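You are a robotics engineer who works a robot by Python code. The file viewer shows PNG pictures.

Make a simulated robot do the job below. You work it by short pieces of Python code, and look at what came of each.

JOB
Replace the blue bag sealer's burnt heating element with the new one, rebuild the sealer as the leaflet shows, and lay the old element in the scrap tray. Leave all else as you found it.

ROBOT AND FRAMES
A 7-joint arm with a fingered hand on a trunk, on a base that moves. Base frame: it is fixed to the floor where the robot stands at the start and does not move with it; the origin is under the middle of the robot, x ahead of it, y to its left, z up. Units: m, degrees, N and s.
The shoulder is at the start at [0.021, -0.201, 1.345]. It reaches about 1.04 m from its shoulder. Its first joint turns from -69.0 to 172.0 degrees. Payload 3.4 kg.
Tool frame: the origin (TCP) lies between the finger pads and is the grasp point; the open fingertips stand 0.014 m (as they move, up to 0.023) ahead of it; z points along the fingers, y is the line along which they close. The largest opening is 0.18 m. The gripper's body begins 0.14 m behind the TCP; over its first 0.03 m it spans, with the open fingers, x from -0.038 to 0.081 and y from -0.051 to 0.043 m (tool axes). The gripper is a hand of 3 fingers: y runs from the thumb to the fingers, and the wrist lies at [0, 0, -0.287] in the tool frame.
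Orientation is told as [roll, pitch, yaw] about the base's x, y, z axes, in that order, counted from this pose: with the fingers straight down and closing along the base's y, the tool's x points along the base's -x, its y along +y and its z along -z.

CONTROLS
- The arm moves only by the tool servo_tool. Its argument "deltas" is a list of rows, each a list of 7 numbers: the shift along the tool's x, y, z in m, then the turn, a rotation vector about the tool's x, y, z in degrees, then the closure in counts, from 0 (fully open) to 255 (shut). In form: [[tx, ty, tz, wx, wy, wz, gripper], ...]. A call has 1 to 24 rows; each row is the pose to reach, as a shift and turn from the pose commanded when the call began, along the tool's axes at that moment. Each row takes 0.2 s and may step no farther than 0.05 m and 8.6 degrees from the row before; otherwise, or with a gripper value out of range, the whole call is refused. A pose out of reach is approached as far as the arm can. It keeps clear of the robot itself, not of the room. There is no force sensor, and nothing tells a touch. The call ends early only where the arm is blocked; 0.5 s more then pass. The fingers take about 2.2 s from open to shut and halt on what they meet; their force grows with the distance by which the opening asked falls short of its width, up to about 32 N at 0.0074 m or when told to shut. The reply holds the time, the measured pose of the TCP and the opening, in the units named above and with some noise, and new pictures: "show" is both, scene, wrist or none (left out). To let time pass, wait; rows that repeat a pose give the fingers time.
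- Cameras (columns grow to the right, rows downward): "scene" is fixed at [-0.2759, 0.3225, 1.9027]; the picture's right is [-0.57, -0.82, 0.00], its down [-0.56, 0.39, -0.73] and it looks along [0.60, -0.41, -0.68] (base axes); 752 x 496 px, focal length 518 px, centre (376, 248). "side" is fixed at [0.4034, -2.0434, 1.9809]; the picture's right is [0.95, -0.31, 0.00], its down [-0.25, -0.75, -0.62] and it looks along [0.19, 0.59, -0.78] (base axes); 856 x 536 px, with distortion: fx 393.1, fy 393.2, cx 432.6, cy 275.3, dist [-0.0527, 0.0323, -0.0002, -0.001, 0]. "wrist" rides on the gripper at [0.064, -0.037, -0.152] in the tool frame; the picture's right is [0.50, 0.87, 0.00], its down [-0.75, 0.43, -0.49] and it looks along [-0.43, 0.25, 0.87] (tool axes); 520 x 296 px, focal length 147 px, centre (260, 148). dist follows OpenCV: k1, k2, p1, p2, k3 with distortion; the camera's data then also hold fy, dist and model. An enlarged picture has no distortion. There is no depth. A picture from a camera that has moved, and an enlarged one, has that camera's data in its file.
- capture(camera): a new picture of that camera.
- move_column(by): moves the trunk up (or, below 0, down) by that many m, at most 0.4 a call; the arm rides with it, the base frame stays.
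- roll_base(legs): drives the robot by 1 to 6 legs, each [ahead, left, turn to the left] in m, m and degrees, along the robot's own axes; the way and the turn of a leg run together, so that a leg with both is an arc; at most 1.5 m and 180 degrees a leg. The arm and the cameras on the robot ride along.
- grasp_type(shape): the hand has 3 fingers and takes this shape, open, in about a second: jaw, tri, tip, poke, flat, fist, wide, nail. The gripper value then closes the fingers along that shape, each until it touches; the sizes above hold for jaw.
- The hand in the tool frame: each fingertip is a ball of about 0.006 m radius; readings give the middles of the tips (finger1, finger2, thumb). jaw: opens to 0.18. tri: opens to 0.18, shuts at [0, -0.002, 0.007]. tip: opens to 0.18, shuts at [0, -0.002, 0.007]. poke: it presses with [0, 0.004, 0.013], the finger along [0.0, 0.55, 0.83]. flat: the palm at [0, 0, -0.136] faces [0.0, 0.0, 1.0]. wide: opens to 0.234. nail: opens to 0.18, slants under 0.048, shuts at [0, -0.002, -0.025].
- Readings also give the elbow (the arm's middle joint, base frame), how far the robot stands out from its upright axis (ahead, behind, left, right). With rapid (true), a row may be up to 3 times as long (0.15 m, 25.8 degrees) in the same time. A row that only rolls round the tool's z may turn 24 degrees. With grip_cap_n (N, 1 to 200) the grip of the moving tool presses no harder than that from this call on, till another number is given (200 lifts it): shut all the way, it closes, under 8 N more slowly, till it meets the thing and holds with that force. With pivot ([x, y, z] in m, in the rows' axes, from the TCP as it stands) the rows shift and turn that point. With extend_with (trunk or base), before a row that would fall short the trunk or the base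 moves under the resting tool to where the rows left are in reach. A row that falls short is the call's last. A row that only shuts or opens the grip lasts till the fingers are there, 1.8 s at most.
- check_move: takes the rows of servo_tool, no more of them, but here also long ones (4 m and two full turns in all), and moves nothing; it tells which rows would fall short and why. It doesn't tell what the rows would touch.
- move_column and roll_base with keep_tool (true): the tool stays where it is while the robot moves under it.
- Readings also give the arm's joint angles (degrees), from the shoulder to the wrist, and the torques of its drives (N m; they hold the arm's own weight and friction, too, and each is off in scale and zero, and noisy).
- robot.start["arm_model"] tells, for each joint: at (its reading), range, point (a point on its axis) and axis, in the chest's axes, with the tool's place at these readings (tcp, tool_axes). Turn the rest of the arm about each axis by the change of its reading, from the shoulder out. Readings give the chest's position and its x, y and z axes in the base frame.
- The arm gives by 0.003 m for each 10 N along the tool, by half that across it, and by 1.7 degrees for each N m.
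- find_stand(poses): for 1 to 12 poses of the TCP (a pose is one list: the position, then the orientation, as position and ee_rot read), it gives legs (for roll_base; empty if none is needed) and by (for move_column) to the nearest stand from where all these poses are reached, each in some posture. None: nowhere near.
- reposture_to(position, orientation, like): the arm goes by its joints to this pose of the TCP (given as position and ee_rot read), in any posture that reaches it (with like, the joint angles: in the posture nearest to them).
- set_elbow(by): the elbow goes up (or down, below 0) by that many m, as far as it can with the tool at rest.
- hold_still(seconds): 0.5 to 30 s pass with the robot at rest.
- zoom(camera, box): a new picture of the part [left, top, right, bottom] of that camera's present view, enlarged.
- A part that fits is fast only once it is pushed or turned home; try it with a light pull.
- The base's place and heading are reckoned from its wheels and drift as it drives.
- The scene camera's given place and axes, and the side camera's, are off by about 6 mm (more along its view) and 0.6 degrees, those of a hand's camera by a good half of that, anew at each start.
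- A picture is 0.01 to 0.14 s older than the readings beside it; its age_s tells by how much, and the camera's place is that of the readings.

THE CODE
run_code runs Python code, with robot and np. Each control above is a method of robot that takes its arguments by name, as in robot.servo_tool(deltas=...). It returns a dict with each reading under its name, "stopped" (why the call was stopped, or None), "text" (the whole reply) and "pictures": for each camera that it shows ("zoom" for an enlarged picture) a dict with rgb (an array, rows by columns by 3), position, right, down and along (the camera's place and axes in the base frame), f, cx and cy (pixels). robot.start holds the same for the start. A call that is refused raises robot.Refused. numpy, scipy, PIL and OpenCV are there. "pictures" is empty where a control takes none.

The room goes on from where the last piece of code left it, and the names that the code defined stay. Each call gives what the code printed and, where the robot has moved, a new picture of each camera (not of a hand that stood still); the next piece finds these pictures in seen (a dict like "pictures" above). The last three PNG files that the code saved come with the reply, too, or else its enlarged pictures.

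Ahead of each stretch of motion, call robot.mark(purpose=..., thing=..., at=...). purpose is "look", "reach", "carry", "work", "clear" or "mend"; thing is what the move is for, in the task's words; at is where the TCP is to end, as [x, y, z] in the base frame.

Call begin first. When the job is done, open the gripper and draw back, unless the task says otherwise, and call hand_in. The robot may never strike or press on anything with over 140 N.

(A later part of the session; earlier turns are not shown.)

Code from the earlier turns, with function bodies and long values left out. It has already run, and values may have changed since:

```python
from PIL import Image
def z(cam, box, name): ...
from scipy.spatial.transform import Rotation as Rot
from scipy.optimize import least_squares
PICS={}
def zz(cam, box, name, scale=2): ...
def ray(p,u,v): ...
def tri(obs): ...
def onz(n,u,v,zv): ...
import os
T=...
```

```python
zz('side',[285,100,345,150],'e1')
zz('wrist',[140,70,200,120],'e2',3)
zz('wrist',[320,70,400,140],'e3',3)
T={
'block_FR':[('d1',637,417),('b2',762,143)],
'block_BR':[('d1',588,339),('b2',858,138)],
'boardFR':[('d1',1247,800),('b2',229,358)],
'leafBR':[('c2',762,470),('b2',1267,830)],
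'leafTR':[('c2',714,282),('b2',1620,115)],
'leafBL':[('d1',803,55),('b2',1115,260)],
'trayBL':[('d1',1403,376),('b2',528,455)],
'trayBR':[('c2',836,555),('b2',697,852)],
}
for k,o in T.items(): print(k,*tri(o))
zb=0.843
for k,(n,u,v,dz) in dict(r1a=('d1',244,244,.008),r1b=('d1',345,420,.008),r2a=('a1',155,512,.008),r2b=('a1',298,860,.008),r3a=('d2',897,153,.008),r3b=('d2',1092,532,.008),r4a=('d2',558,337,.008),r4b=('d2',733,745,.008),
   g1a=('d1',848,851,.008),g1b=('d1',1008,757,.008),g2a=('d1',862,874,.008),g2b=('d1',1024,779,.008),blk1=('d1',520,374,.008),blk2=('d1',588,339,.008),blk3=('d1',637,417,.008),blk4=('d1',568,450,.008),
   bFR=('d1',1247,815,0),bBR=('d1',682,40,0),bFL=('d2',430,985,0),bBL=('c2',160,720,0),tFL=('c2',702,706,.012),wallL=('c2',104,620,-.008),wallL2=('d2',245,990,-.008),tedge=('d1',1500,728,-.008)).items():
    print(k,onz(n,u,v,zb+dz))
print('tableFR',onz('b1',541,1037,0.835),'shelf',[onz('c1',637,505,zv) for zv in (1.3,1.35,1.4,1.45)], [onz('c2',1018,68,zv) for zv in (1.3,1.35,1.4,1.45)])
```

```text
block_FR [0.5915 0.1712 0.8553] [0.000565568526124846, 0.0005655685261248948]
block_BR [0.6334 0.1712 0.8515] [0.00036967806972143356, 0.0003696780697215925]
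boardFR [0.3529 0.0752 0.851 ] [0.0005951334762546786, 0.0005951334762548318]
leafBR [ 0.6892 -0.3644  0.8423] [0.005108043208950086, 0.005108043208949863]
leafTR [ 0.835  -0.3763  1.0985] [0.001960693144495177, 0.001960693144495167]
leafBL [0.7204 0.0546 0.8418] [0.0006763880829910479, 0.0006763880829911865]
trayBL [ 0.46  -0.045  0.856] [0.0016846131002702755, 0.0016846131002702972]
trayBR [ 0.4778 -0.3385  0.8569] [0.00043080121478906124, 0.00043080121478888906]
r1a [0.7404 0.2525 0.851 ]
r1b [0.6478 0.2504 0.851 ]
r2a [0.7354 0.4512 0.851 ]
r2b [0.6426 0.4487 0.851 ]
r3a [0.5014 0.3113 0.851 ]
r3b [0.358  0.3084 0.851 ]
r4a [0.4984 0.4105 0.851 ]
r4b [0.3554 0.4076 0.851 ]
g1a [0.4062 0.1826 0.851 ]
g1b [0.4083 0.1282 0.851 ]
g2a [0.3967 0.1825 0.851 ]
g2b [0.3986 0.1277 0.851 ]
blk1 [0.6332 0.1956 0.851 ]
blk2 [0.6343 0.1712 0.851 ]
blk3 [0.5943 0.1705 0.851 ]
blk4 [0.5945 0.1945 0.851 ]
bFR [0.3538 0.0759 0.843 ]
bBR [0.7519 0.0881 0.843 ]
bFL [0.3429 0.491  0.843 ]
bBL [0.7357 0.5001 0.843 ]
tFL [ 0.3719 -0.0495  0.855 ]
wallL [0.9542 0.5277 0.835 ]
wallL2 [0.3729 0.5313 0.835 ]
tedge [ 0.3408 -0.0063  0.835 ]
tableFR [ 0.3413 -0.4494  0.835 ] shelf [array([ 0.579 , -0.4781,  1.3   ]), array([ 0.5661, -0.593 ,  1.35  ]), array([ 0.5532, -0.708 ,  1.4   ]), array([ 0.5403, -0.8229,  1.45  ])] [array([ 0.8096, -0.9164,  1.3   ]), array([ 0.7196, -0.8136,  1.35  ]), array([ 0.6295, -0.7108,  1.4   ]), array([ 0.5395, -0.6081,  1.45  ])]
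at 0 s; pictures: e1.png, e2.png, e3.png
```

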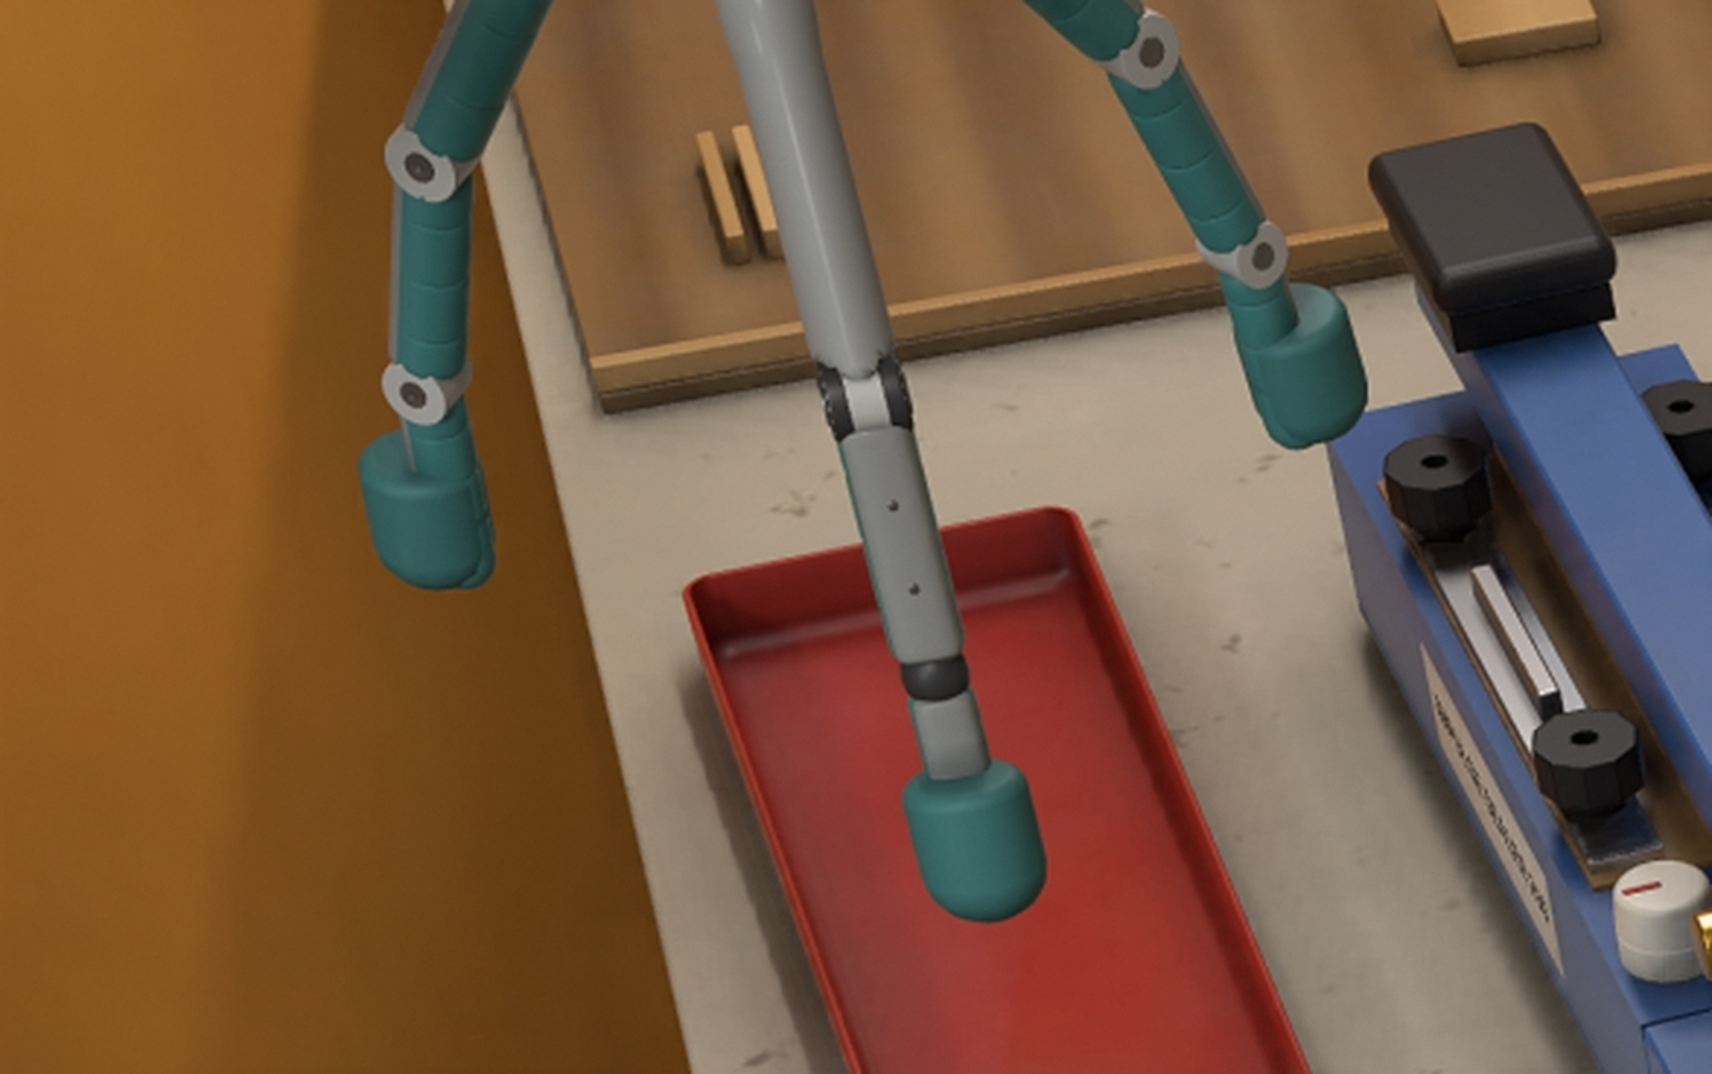

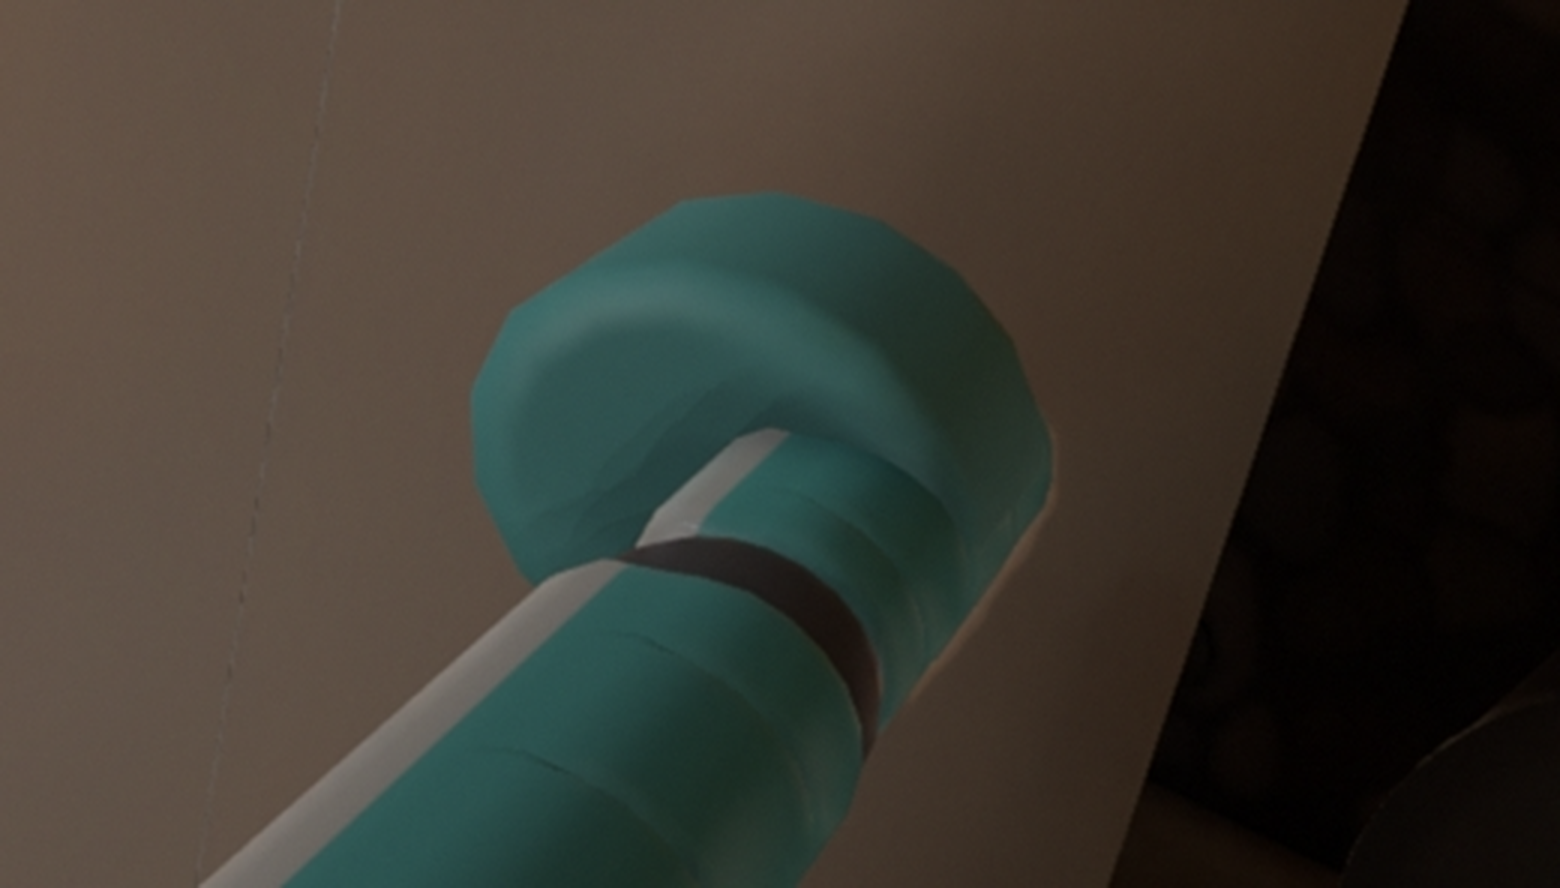

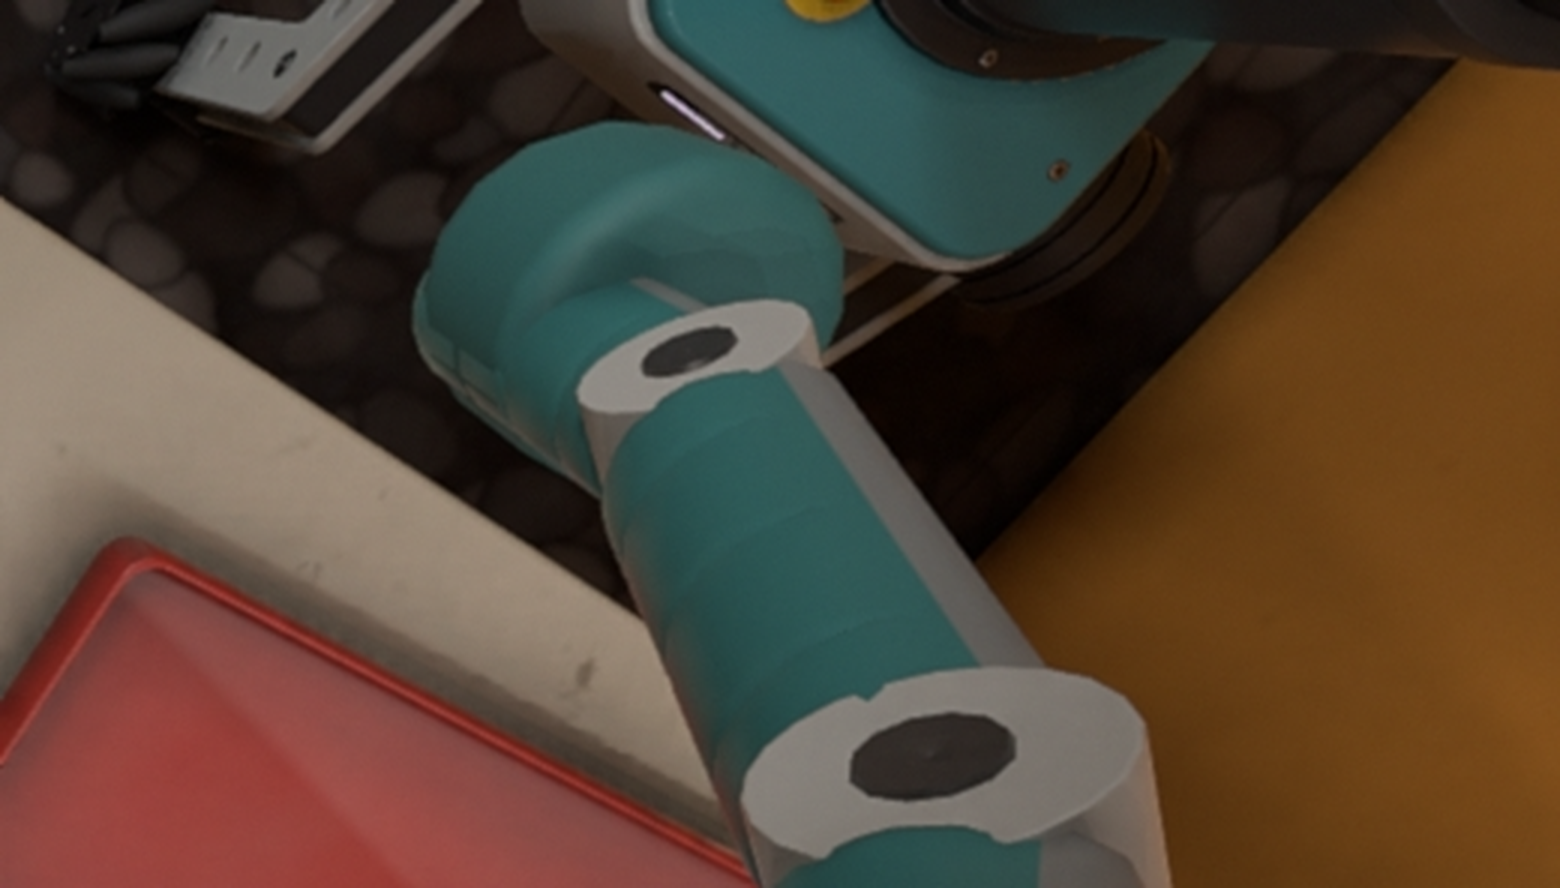

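```python
def onx(n,u,v,xv):
    o,d=ray(PICS[n],u,v); return o+d*(xv-o[0])/d[0]
for xw in (0.955,0.97,0.985):
    P=onx('c1',1534,380,xw); print(P, onz('c1',637,505,P[2]), onz('c2',0,385,P[2]), onz('c2',1018,68,P[2]))
print(onz('c2',440,480,0.835), onx('c1',1465,645,0.97))
# poses
R0=np.array([[-1,0,0],[0,1,0],[0,0,-1.]])
def Rof(rpy): return Rot.from_euler('xyz',rpy,degrees=True).as_matrix()@R0
def rpyof(R): return Rot.from_matrix(R@R0.T).as_euler('xyz',degrees=True)
print(Rof([0,0,-90]))
r=robot.find_stand(poses=[[0.675,0.37,0.85,0,0,-150],[0.56,-0.38,0.92,0,0,-85],[0.58,-0.22,1.0,0,0,-85],[0.4,0.15,0.86,0,0,0]])
print(r['text'])
r=robot.find_stand(poses=[[0.675,0.37,0.85,0,0,30],[0.56,-0.38,0.92,0,0,-85],[0.58,-0.22,1.0,0,0,-85],[0.4,0.15,0.86,0,0,0]])
print(r['text'])
```

```text
[ 0.955  -0.8173  1.4458] [ 0.5414 -0.8132  1.4458] [0.5339 0.4304 1.4458] [ 0.5471 -0.6168  1.4458]
[ 0.97   -0.784   1.4312] [ 0.5451 -0.7797  1.4312] [0.5597 0.4338 1.4312] [ 0.5733 -0.6467  1.4312]
[ 0.985  -0.7506  1.4167] [ 0.5489 -0.7463  1.4167] [0.5855 0.4373 1.4167] [ 0.5995 -0.6766  1.4167]
[0.9636 0.0502 0.835 ] [ 0.97   -0.7237  1.2777]
[[-0.  1.  0.]
 [ 1.  0.  0.]
 [ 0.  0. -1.]]
legs: [[0.225, 0.15, 0.0], [0.0, 0.0, 15.0]]
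by: -0.1
legs: [[0.225, 0.15, 0.0], [0.0, 0.0, 15.0]]
by: -0.1
at 0 s; pictures: scene, wrist, side
```

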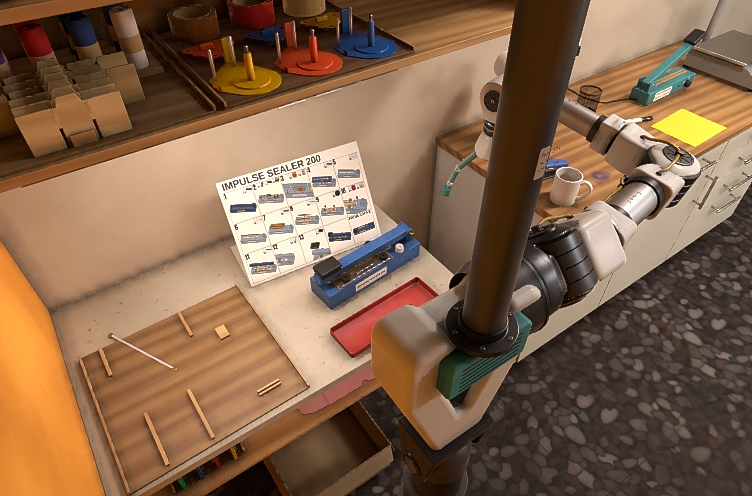

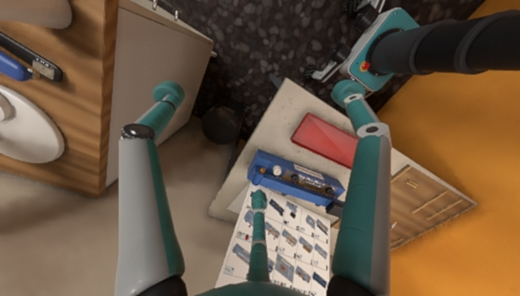

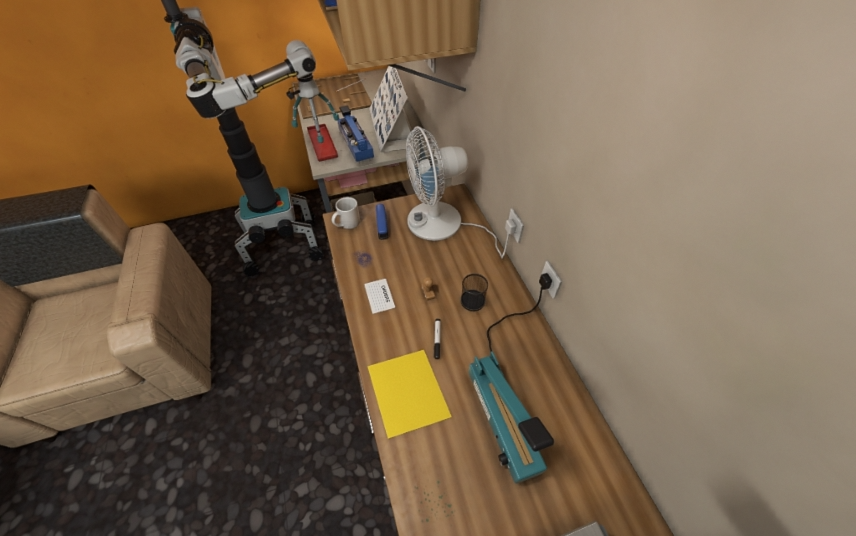

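```python
AM=robot.start['arm_model']
q0=np.array(AM['at']);PT=np.array(AM['point']);AX=np.array(AM['axis']);RNG=np.array(AM['range'])
def fk(q):
    R=np.eye(3);t=np.zeros(3);pts=[]
    for i in range(7):
        pts.append(R@PT[i]+t)
        Ri=Rot.from_rotvec(AX[i]/np.linalg.norm(AX[i])*np.radians(q[i]-q0[i])).as_matrix()
        t=t+R@(PT[i]-Ri@PT[i]);R=R@Ri
    return R@np.array(AM['tcp'])+t, R@np.array(AM['tool_axes']).T, pts
def ik(p,R,chest,qs):
    def f(q):
        pp,RR,_=fk(q)
        return np.r_[(pp+chest-p)*1000,Rot.from_matrix(RR@R.T).as_rotvec()*300,(q-qs)*0.003]
    s=least_squares(f,np.clip(qs,RNG[:,0]+1,RNG[:,1]-1),bounds=(RNG[:,0],RNG[:,1]))
    return s.x,np.linalg.norm(s.fun[:6]),fk(s.x)[2][3]+chest
chest=np.array([0.043,0.24,1.245])
q=q0.copy()
for p,y in [([0.45,-0.23,0.99],0),([0.58,-0.37,0.99],-40),([0.57,-0.38,0.92],-84.5),([0.57,-0.2,0.92],-84.5),([0.4,0.12,0.86],5),([0.5,0.1,0.86],-84.5),([0.43,0.36,0.86],-84.5),([0.675,0.37,0.82],27),([0.675,0.37,0.9],27),([0.675,0.37,0.82],-153)]:
    qq,e,el=ik(np.array(p),Rof([0,0,y]),chest,q); q=qq
    print(p,y,qq.round(0),round(e,2),el.round(2))
print(tri([('c2',783,893),('c3',995,452)]), onz('c3',945,800,0.05), onz('c3',897,570,0.05))
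```

```text
[0.45, -0.23, 0.99] 0 [ 44.  86. -37.  99. -91.  97. 102.] 0.0 [ 0.11 -0.34  1.23]
[0.58, -0.37, 0.99] -40 [  67.   65.  -43.   53. -114.  105.  111.] 0.0 [ 0.24 -0.29  1.2 ]
[0.57, -0.38, 0.92] -84.5 [  57.   65.  -40.   53. -112.   97.  155.] 0.0 [ 0.22 -0.29  1.17]
[0.57, -0.2, 0.92] -84.5 [  38.   50.   -9.   81. -129.  115.  172.] 12.04 [ 0.24 -0.24  1.07]
[0.4, 0.12, 0.86] 5 [  36.   39.  -41.  123. -121.  115.  144.] 0.0 [ 0.26 -0.18  1.01]
[0.5, 0.1, 0.86] -84.5 [   9.    7.    5.  118. -164.  115.  172.] 104.03 [ 0.16 -0.01  0.88]
[0.43, 0.36, 0.86] -84.5 [   4.  -11.   -5.  119. -164.  115.  172.] 175.57 [0.12 0.12 0.87]
[0.675, 0.37, 0.82] 27 [  58.  -14.  -26.   43. -164.  100.   91.] 0.0 [0.39 0.15 1.07]
[0.675, 0.37, 0.9] 27 [  62.  -13.  -26.   48. -162.  109.   93.] 0.0 [0.4  0.15 1.1 ]
[0.675, 0.37, 0.82] -153 [  26.  -23.   38.   68. -164.   74.  172.] 351.09 [0.24 0.18 0.93]
(array([ 0.3483, -0.1268,  0.3866]), [0.04313965267921664, 0.04313965267921652]) [ 0.2481 -0.2223  0.05  ] [0.2473 0.142  0.05  ]
at 0 s; pictures: none, as the robot has not moved
```

```python
for zv in (0.1,0.15,0.2,0.25,0.3,0.35):
    print(zv,onz('c2',783,893,zv),onz('c2',640,992,zv),onz('c2',527,920,zv),'|',onz('c3',995,452,zv),onz('c3',1253,398,zv))
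print('wall foot',onz('c3',0,562,0),onz('c3',915,375,0))
for chest in (np.array([0.043,0.25,1.265]),):
  for p,y in [([0.56,-0.38,0.92],35.5),([0.57,-0.2,0.92],35.5),([0.57,-0.2,0.92],-24.5),([0.57,-0.2,0.86],-24.5),([0.4,0.12,0.86],125),([0.4,0.12,0.86],-55),([0.5,0.1,0.86],35.5),([0.43,0.36,0.86],30),([0.43,0.36,0.86],-30),([0.69,0.35,0.86],30),([0.675,0.37,0.82],87),([0.675,0.37,0.82],27)]:
    qq,e,el=ik(np.array(p),Rof([0,0,y]),chest,q0)
    print(p,y,qq.round(0),round(e,2),el.round(2))
```

```text
0.1 [ 0.4131 -0.2197  0.1   ] [0.4092 0.08   0.1   ] [0.6299 0.183  0.1   ] | [0.3855 0.2474 0.1   ] [0.6899 0.2479 0.1   ]
0.15 [ 0.394  -0.2047  0.15  ] [0.3902 0.0868 0.15  ] [0.6048 0.1869 0.15  ] | [0.386  0.1865 0.15  ] [0.6823 0.1869 0.15  ]
0.2 [ 0.3749 -0.1896  0.2   ] [0.3712 0.0935 0.2   ] [0.5797 0.1907 0.2   ] | [0.3865 0.1256 0.2   ] [0.6747 0.126  0.2   ]
0.25 [ 0.3558 -0.1746  0.25  ] [0.3522 0.1002 0.25  ] [0.5546 0.1946 0.25  ] | [0.387  0.0647 0.25  ] [0.6671 0.0651 0.25  ]
0.3 [ 0.3367 -0.1595  0.3   ] [0.3332 0.1069 0.3   ] [0.5294 0.1985 0.3   ] | [0.3874 0.0038 0.3   ] [0.6595 0.0042 0.3   ]
0.35 [ 0.3175 -0.1445  0.35  ] [0.3142 0.1137 0.35  ] [0.5043 0.2023 0.35  ] | [ 0.3879 -0.0571  0.35  ] [ 0.6518 -0.0567  0.35  ]
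wall foot [-0.7502  0.5395  0.    ] [0.3124 0.5453 0.    ]
[0.56, -0.38, 0.92] 35.5 [  57.   67.  -44.   52. -108.   94.   34.] 0.0 [ 0.21 -0.29  1.19]
[0.57, -0.2, 0.92] 35.5 [  53.   64.  -46.   79. -107.   97.   62.] 0.0 [ 0.22 -0.28  1.17]
[0.57, -0.2, 0.92] -24.5 [  51.   64.  -42.   79. -108.   98.  121.] 0.0 [ 0.22 -0.28  1.17]
[0.57, -0.2, 0.86] -24.5 [  46.   62.  -44.   77. -109.   91.  121.] 0.0 [ 0.22 -0.27  1.15]
[0.4, 0.12, 0.86] 125 [  52.   49.  -64.  121. -113.   98.   30.] 0.0 [ 0.28 -0.22  1.11]
[0.4, 0.12, 0.86] -55 [   7.   29.  -10.  126. -140.  115.  172.] 63.58 [ 0.14 -0.13  0.94]
[0.5, 0.1, 0.86] 35.5 [  51.   44.  -56.  105. -115.  100.  104.] 0.0 [ 0.3  -0.19  1.1 ]
[0.43, 0.36, 0.86] 30 [  54.   10.  -66.   98. -124.  108.  135.] 0.0 [0.38 0.02 1.05]
[0.43, 0.36, 0.86] -30 [  35.    5.  -45.  100. -145.  115.  172.] 47.38 [0.3  0.04 0.97]
[0.69, 0.35, 0.86] 30 [  71.   -3.  -62.   38. -124.   92.   96.] 0.0 [0.43 0.11 1.16]
[0.675, 0.37, 0.82] 87 [  69.   -5.  -66.   37. -123.   87.   41.] 0.0 [0.42 0.12 1.14]
[0.675, 0.37, 0.82] 27 [  68.   -6.  -62.   37. -126.   88.  100.] 0.0 [0.42 0.12 1.14]
at 0 s; pictures: none, as the robot has not moved
```

```python
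def read(n=12):
    P=[];Rr=[];Tq=[];F=[]
    for i in range(n):
        r=robot.capture(camera='wrist')
        if 'position' not in r: return r
        P.append(r['position']);Rr.append(r['ee_rot']);Tq.append(r['joint torques']);F.append(r['fingertips'])
    return np.array(P),np.array(Rr),np.array(Tq),np.array(F)
x=read(6)
print(x.keys() if isinstance(x,dict) else x)
if isinstance(x,dict): print(x['text'])
```

```text
dict_keys(['stopped', 'text', 'taken', 'pictures'])
taken
at 0 s; pictures: none, as the robot has not moved
```

```python
r=robot.check_move(deltas=[[0,0,0.01,0,0,0,0]]); print(r['text'])
robot.mark(purpose='reach',thing='blue bag sealer',at=[0.463,-0.232,1.013])
r=robot.move_column(by=-0.08); print(r['text'])
r=robot.roll_base(legs=[[0.05,0.25,0]]); print(r['text'])
LAST=r
```

```text
every row is in reach
fingertips at the last pose, as now bent (base frame): [[0.329, -0.433, 1.078], [0.495, -0.433, 1.078], [0.412, -0.577, 1.078]]
time_s: 1.6
position: [0.4125, -0.4826, 1.0135]
ee_rot: [0.2, 0.0, -0.1]
finger_gap: 0.1798
shape: jaw
fingertips: [[0.083, 0.0482, 0.0071], [-0.0834, 0.0475, 0.0063], [-0.0007, -0.0961, 0.007]]
joint angles: [38.5, 85.8, -27.8, 100.3, -92.0, 99.7, 102.4]
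joint torques: [9.5, 15.77, 9.38, 1.09, 0.89, 0.15, -0.02]
elbow: [0.0773, -0.5859, 1.2476]
trunk travel left (down, up): [-0.371, 0.172]
robot x, y, heading: [-0.0007, -0.0026, -0.1]
stands out: [0.506, 0.256, 0.238, 0.656]
chest position: [0.0099, -0.0086, 1.2646]
chest axes: [[0.9996, 0.0002, -0.0275], [0.0, 1.0, 0.0063], [0.0275, -0.0063, 0.9996]]
time_s: 4.0
position: [0.4637, -0.2347, 1.0127]
ee_rot: [0.1, 0.1, 0.0]
finger_gap: 0.1798
shape: jaw
fingertips: [[0.083, 0.0482, 0.0071], [-0.0834, 0.0475, 0.0063], [-0.0007, -0.0961, 0.007]]
joint angles: [38.5, 85.7, -27.8, 100.3, -92.0, 99.7, 102.4]
joint torques: [10.38, 15.73, 9.5, 1.07, 0.87, 0.16, -0.03]
elbow: [0.1233, -0.336, 1.2448]
trunk travel left (down, up): [-0.37, 0.172]
robot x, y, heading: [0.0493, 0.2468, -0.0]
stands out: [0.506, 0.275, 0.261, 0.656]
chest position: [0.0598, 0.2422, 1.2631]
chest axes: [[0.9996, 0.0011, -0.0278], [-0.0009, 1.0, 0.0061], [0.0278, -0.006, 0.9996]]
at 4 s; pictures: scene, wrist, side
```

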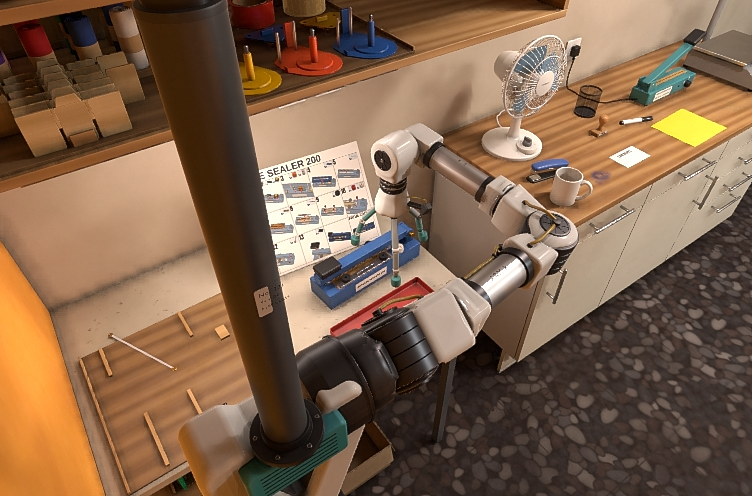

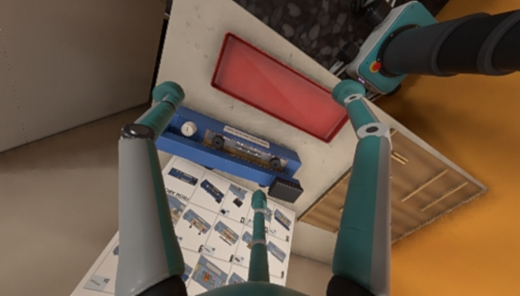

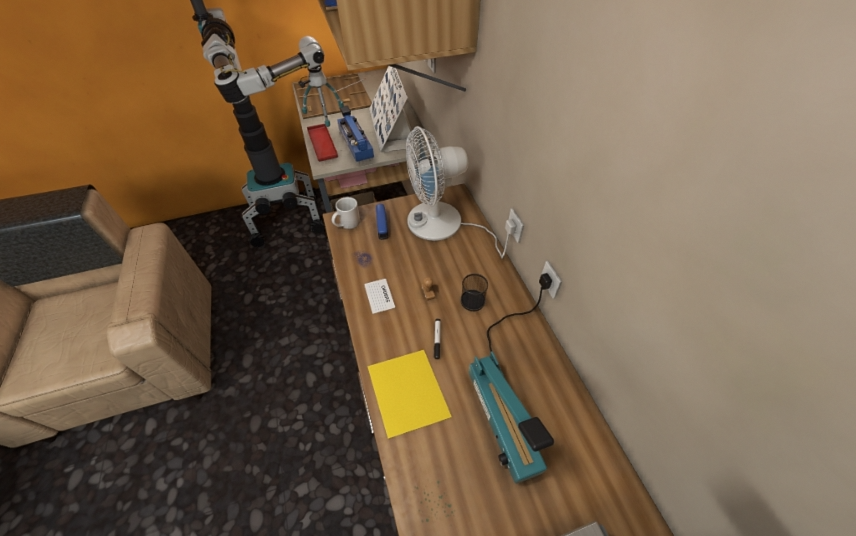

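```python
for i in range(5):
    p=robot.capture(camera='wrist')['pictures']['wrist']; print(p['position'],p['along'],p['right'])
print(robot.start['pictures']['wrist']['position'])
zz('wrist',[150,105,250,162],'w1a',3)
zz('wrist',[215,125,315,182],'w1b',3)
zz('wrist',[280,110,500,235],'w1c',3)
```

```text
[ 0.3989 -0.2725  1.1645] [ 0.4255  0.2469 -0.8706] [-0.501   0.8654  0.0006]
[ 0.3989 -0.2725  1.1645] [ 0.4255  0.2469 -0.8706] [-0.501   0.8654  0.0006]
[ 0.3989 -0.2725  1.1645] [ 0.4255  0.2469 -0.8706] [-0.501   0.8654  0.0006]
[ 0.3989 -0.2725  1.1645] [ 0.4255  0.2469 -0.8706] [-0.501   0.8654  0.0006]
[ 0.3989 -0.2725  1.1645] [ 0.4255  0.2469 -0.8706] [-0.501   0.8654  0.0006]
[ 0.3491 -0.5214  1.2447]
at 4 s; pictures: w1a.png, w1b.png, w1c.png
```

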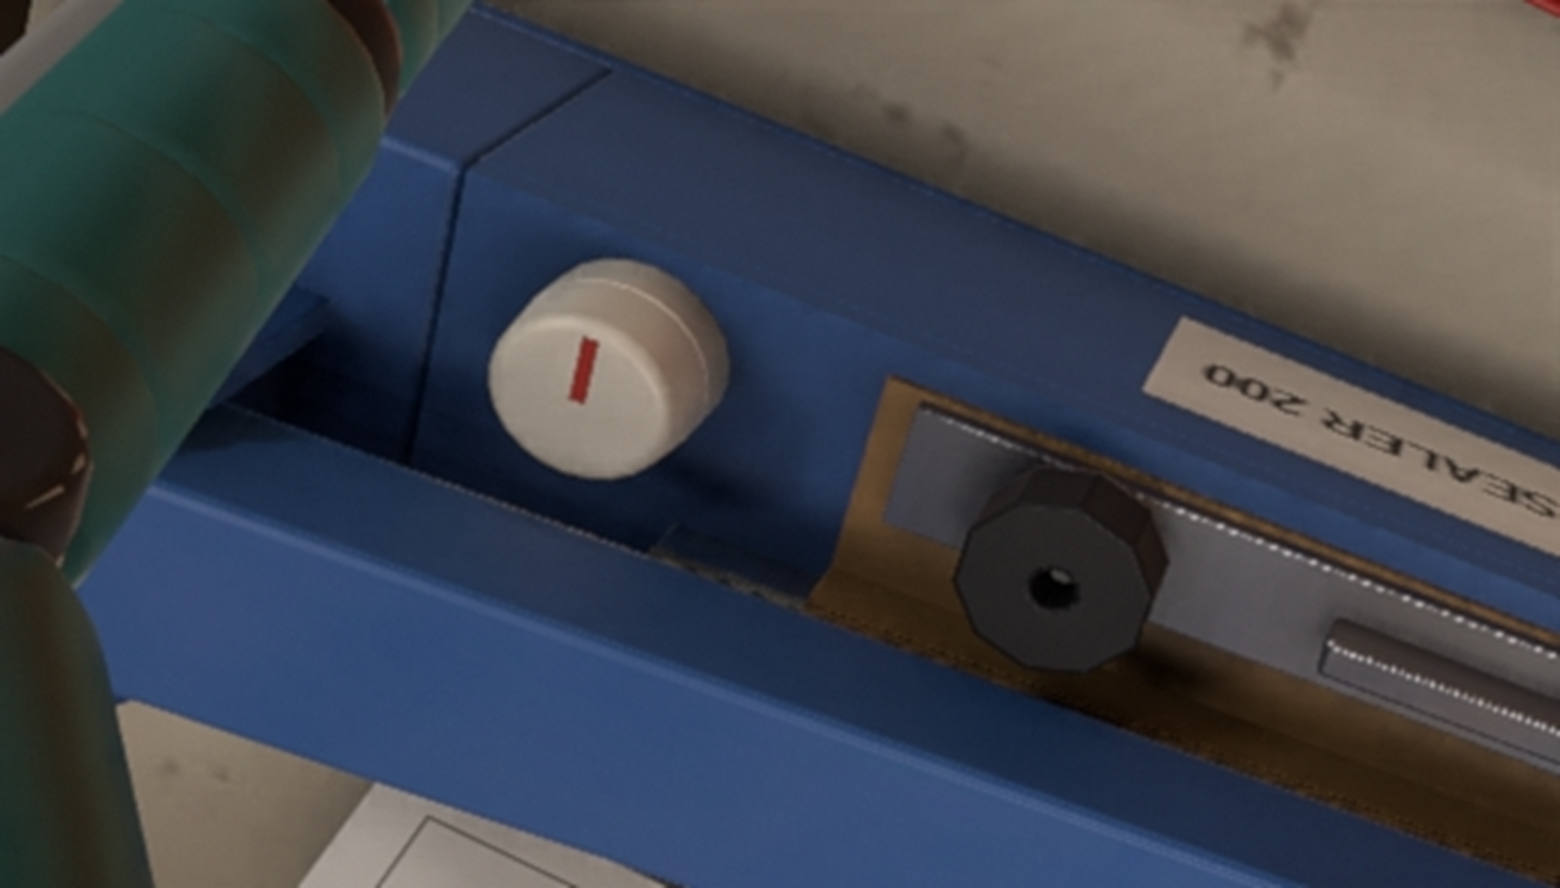

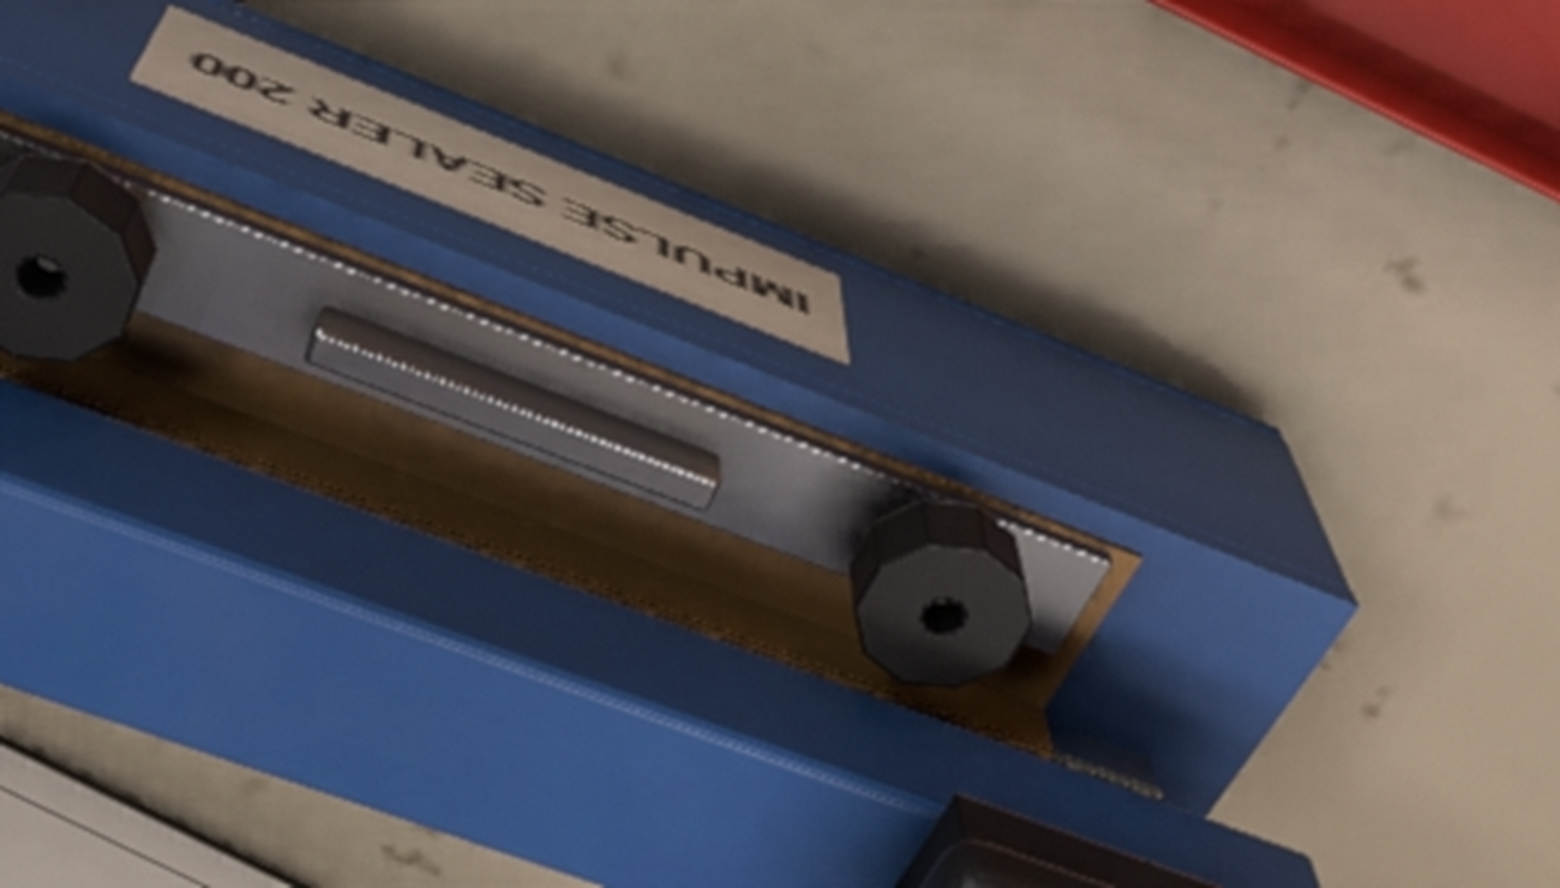

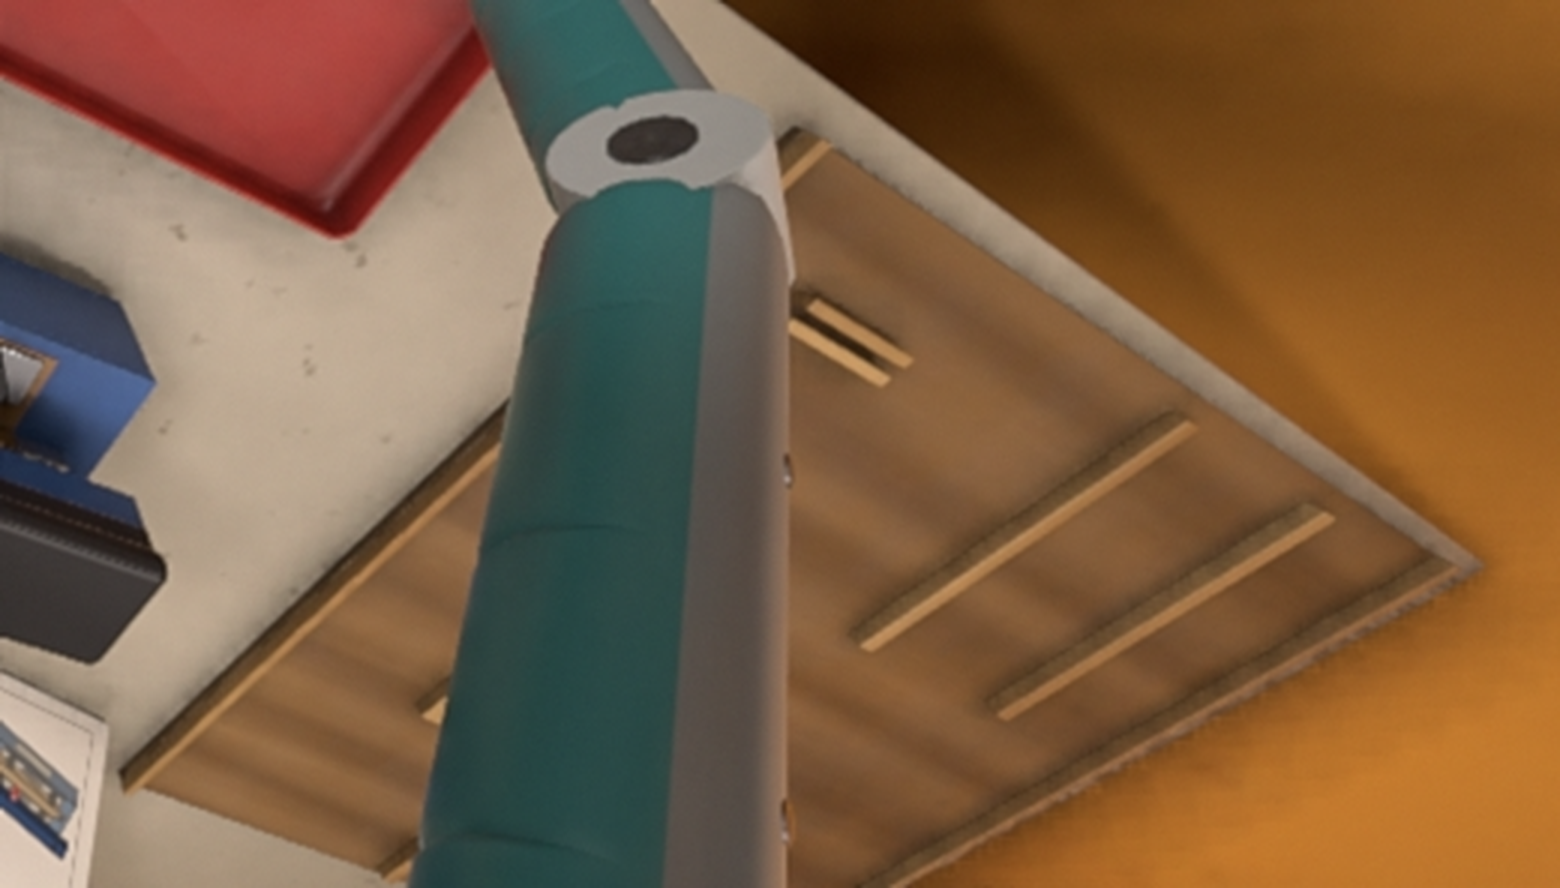

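```python
print(PICS['b3']['position'],PICS['b3']['along'],PICS['b3']['right'], robot.start['position'])
OBS={}
def ob(pic,**k):
    for n,uv in k.items(): OBS[(pic,n)]=uv
ob('a2',nFL=(763,510),nFR=(1276,207),cFLt=(545,792),cBLt=(268,522),cFLb=(562,958),labLt=(899,620),labLb=(904,716),labRt=(1325,362),labRb=(1324,457),covFL=(677,684),covFR=(1419,238))
ob('a3',nFR=(649,627),nFL=(108,949),cFRt=(1190,450),cFRb=(1178,632),labRt=(703,792),labRb=(700,896),covFR=(801,658),seamt=(1031,545),dialm=(904,507),pinend=(1087,340))
ob('b2',nFL=(757,423),nFR=(851,597),nBL=(912,388),nBR=(1011,559),cFRt=(925,843),cFRb=(945,960),cFLt=(692,408),cBLt=(912,350),cBRt=(1163,782),dialm=(888,691),seamt=(888,777),pinend=(926,727))
ob('w1a',nFR=(1053,587),labRt=(1142,391),labRb=(1184,316),covFR=(890,375),seamt=(463,168),dialm=(584,370))
ob('w1b',nFR=(41,277),nFL=(943,615),labRt=(129,79),labRb=(170,5),labLt=(851,365),labLb=(839,275),covFL=(1142,555),cFLt=(1358,604),cFLb=(1280,430))
ob('a1',e1=(298,329),e2=(1135,777),r1a=(1192,25),r1b=(1366,332),r2a=(155,512),r2b=(298,860))
ob('b1',e1=(989,176),e2=(741,282),r1a=(996,285),r1b=(859,305),r2a=(930,152),r2b=(799,172))
ob('d2',r3a=(897,153),r3b=(1092,532),r4a=(558,337),r4b=(733,745))
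ob('d1',g1a=(848,851),g2a=(862,874),g2b=(1024,779),g1b=(1008,757),blk3=(637,417),blk2=(588,339),bFR=(1243,801))
ob('b2',blk3=(762,143),blk2=(858,138),bFR=(229,358))
ob('w1c',r3a=(865,645),r3b=(1192,425),r4a=(1003,714),r4b=(1329,515),g1a=(886,381),g2a=(909,362),g2b=(812,304),bFR=(829,143))
def camframe(p):
    return np.array(p['position'],float), np.array([p['right'],p['down'],p['along']],float).T
def orth(M):
    U,_,Vt=np.linalg.svd(M); return U@Vt
CAL={'scene':np.zeros(6),'side':np.zeros(6),'wrist':np.zeros(6)}
VIEWC={}
def vkey(p): return tuple(np.round(np.r_[p['position'],p['along']],4))
def pose_of(p,cal=None,vc=None):
    o,R=camframe(p);R=orth(R)
    c=(cal or CAL)[p['cam']]
    if p['cam']=='wrist':
        v=(VIEWC if vc is None else vc).get(vkey(p))
        if v is not None:
            o=o+v[:3];R=Rot.from_rotvec(v[3:]).as_matrix()@R
    return o+R@c[:3], R@Rot.from_rotvec(c[3:]).as_matrix()
def proj(p,X,cal=None,vc=None,pose=None):
    if isinstance(p,str): p=PICS[p]
    o,R=pose or pose_of(p,cal,vc)
    Y=(np.atleast_2d(X)-o)@R
    uv=np.c_[Y[:,0]/Y[:,2]*p['f']+p['cx'],Y[:,1]/Y[:,2]*p['f']+p['cy']]*p.get('scale',1)
    return uv if np.ndim(X)>1 else uv[0]
def ray(p,u,v):
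    if isinstance(p,str): p=PICS[p]
    s=p.get('scale',1);o,R=pose_of(p)
    d=R@np.array([(u/s-p['cx'])/p['f'],(v/s-p['cy'])/p['f'],1])
    return o,d/np.linalg.norm(d)
PTS={}
def bundle(vp=0.0005,vr=0.1,verbose=True):
    global VIEWC
    names={}
    for (pic,n) in OBS: names.setdefault(n,set()).add(vkey(PICS[pic]))
    names=[n for n,s in names.items() if len(s)>1]
    ob_=[(pic,n,np.array(uv,float)) for (pic,n),uv in OBS.items() if n in names]
    views=sorted({vkey(PICS[pic]) for pic,n,uv in ob_ if PICS[pic]['cam']=='wrist'})
    X0=np.array([PTS[n] if n in PTS else tri([(pic,*uv) for pic,m,uv in ob_ if m==n])[0] for n in names])
    x0=np.r_[CAL['scene'],CAL['side'],CAL['wrist'],np.concatenate([VIEWC.get(v,np.zeros(6)) for v in views]),X0.ravel()]
    pics=sorted({o[0] for o in ob_}); idx={pic:[i for i,o in enumerate(ob_) if o[0]==pic] for pic in pics}
    ni=np.array([names.index(o[1]) for o in ob_]);UV=np.array([o[2] for o in ob_])
    def un(x):
        cal={'scene':x[:6],'side':x[6:12],'wrist':x[12:18]}
        vc={v:x[18+6*i:24+6*i] for i,v in enumerate(views)}
        return cal,vc,x[18+6*len(views):].reshape(-1,3)
    sf=np.r_[[.008]*3,[np.radians(.6)]*3];sw=np.r_[[.003]*3,[np.radians(.35)]*3];sv=np.r_[[vp]*3,[np.radians(vr)]*3]
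    def f(x):
        cal,vc,X=un(x);r=np.zeros_like(UV)
        for pic in pics:
            i=idx[pic]; r[i]=(proj(pic,X[ni[i]],cal,vc)-UV[i])/2.5
        return np.r_[r.ravel(),cal['scene']/sf,cal['side']/sf,cal['wrist']/sw,np.concatenate([vc[v]/sv for v in views])]
    s=least_squares(f,x0,loss='soft_l1',f_scale=2,x_scale=1e-3)
    cal,vc,X=un(s.x);CAL.update(cal);VIEWC=vc
    for n,x in zip(names,X): PTS[n]=x
    r=s.fun[:UV.size].reshape(-1,2)*2.5
    C=np.linalg.inv(s.jac.T@s.jac);sd=np.sqrt(np.diag(C))
    if verbose:
        print('rms px',np.sqrt((r**2).mean()),'outl',[(o[0],o[1],e.round(0)) for o,e in zip(ob_,r) if np.linalg.norm(e)>6])
        for i,k in enumerate(cal): print(k,(cal[k][:3]*1000).round(1),np.degrees(cal[k][3:]).round(2),'sd',(sd[6*i:6*i+3]*1000).round(1))
        print('views',[(vc[v][:3]*1000).round(1).tolist()+np.degrees(vc[v][3:]).round(2).tolist() for v in views])
        print('pt sd',(sd[18+6*len(views):][:3]*1000).round(2))
bundle()
for n in PTS: print(n,PTS[n])
```

```text
[ 0.3491 -0.5214  1.2447] [ 0.4257  0.2459 -0.8708] [-0.4991  0.8665  0.0006] [0.4133, -0.4819, 1.0929]
rms px 1.1136129332388283 outl [('b2', 'cFLt', array([-2., -7.]))]
scene [-1.   4.8  0.3] [-0.09  0.13  0.07] sd [6.1 6.7 6.1]
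side [ 3.3 -1.   0.7] [-0.1   0.06 -0.27] sd [7.  6.9 7.5]
wrist [-0.2 -0.1 -0.6] [-0.04  0.07  0.28] sd [2.8 2.8 2.9]
views [[-0.0, -0.0, 0.0, 0.02, 0.0, -0.02]]
pt sd [3.5  3.4  3.59]
nFL [ 0.5455 -0.1484  0.9038]
nFR [ 0.5578 -0.2777  0.9041]
cFLt [ 0.5249 -0.0852  0.882 ]
cBLt [ 0.6153 -0.0766  0.883 ]
cFLb [ 0.5247 -0.086   0.8332]
labLt [ 0.5321 -0.1696  0.8717]
labLb [ 0.532  -0.1698  0.8436]
labRt [ 0.5428 -0.2793  0.8716]
labRb [ 0.5425 -0.2793  0.8436]
covFL [ 0.5326 -0.1196  0.8842]
covFR [ 0.5509 -0.3085  0.8843]
cFRt [ 0.5562 -0.4078  0.8831]
cFRb [ 0.5557 -0.4079  0.8332]
seamt [ 0.5511 -0.3643  0.884 ]
dialm [ 0.5593 -0.3388  0.9019]
pinend [ 0.5656 -0.3873  0.9158]
e1 [0.7708 0.4196 0.8351]
e2 [0.5798 0.3209 0.8354]
r1a [0.7414 0.2528 0.841 ]
r1b [0.6476 0.2513 0.8417]
r2a [0.7357 0.452  0.8418]
r2b [0.6424 0.4497 0.8421]
r3a [0.5017 0.3122 0.8399]
r3b [0.3582 0.3097 0.8399]
r4a [0.4989 0.4119 0.8402]
r4b [0.3559 0.4095 0.8396]
g1a [0.4051 0.1832 0.8416]
g2a [0.3955 0.183  0.8415]
g2b [0.3971 0.1281 0.8417]
blk3 [0.5907 0.1716 0.847 ]
blk2 [0.6329 0.1716 0.8436]
bFR [0.3531 0.0768 0.8415]
at 4 s; pictures: none, as the robot has not moved
```

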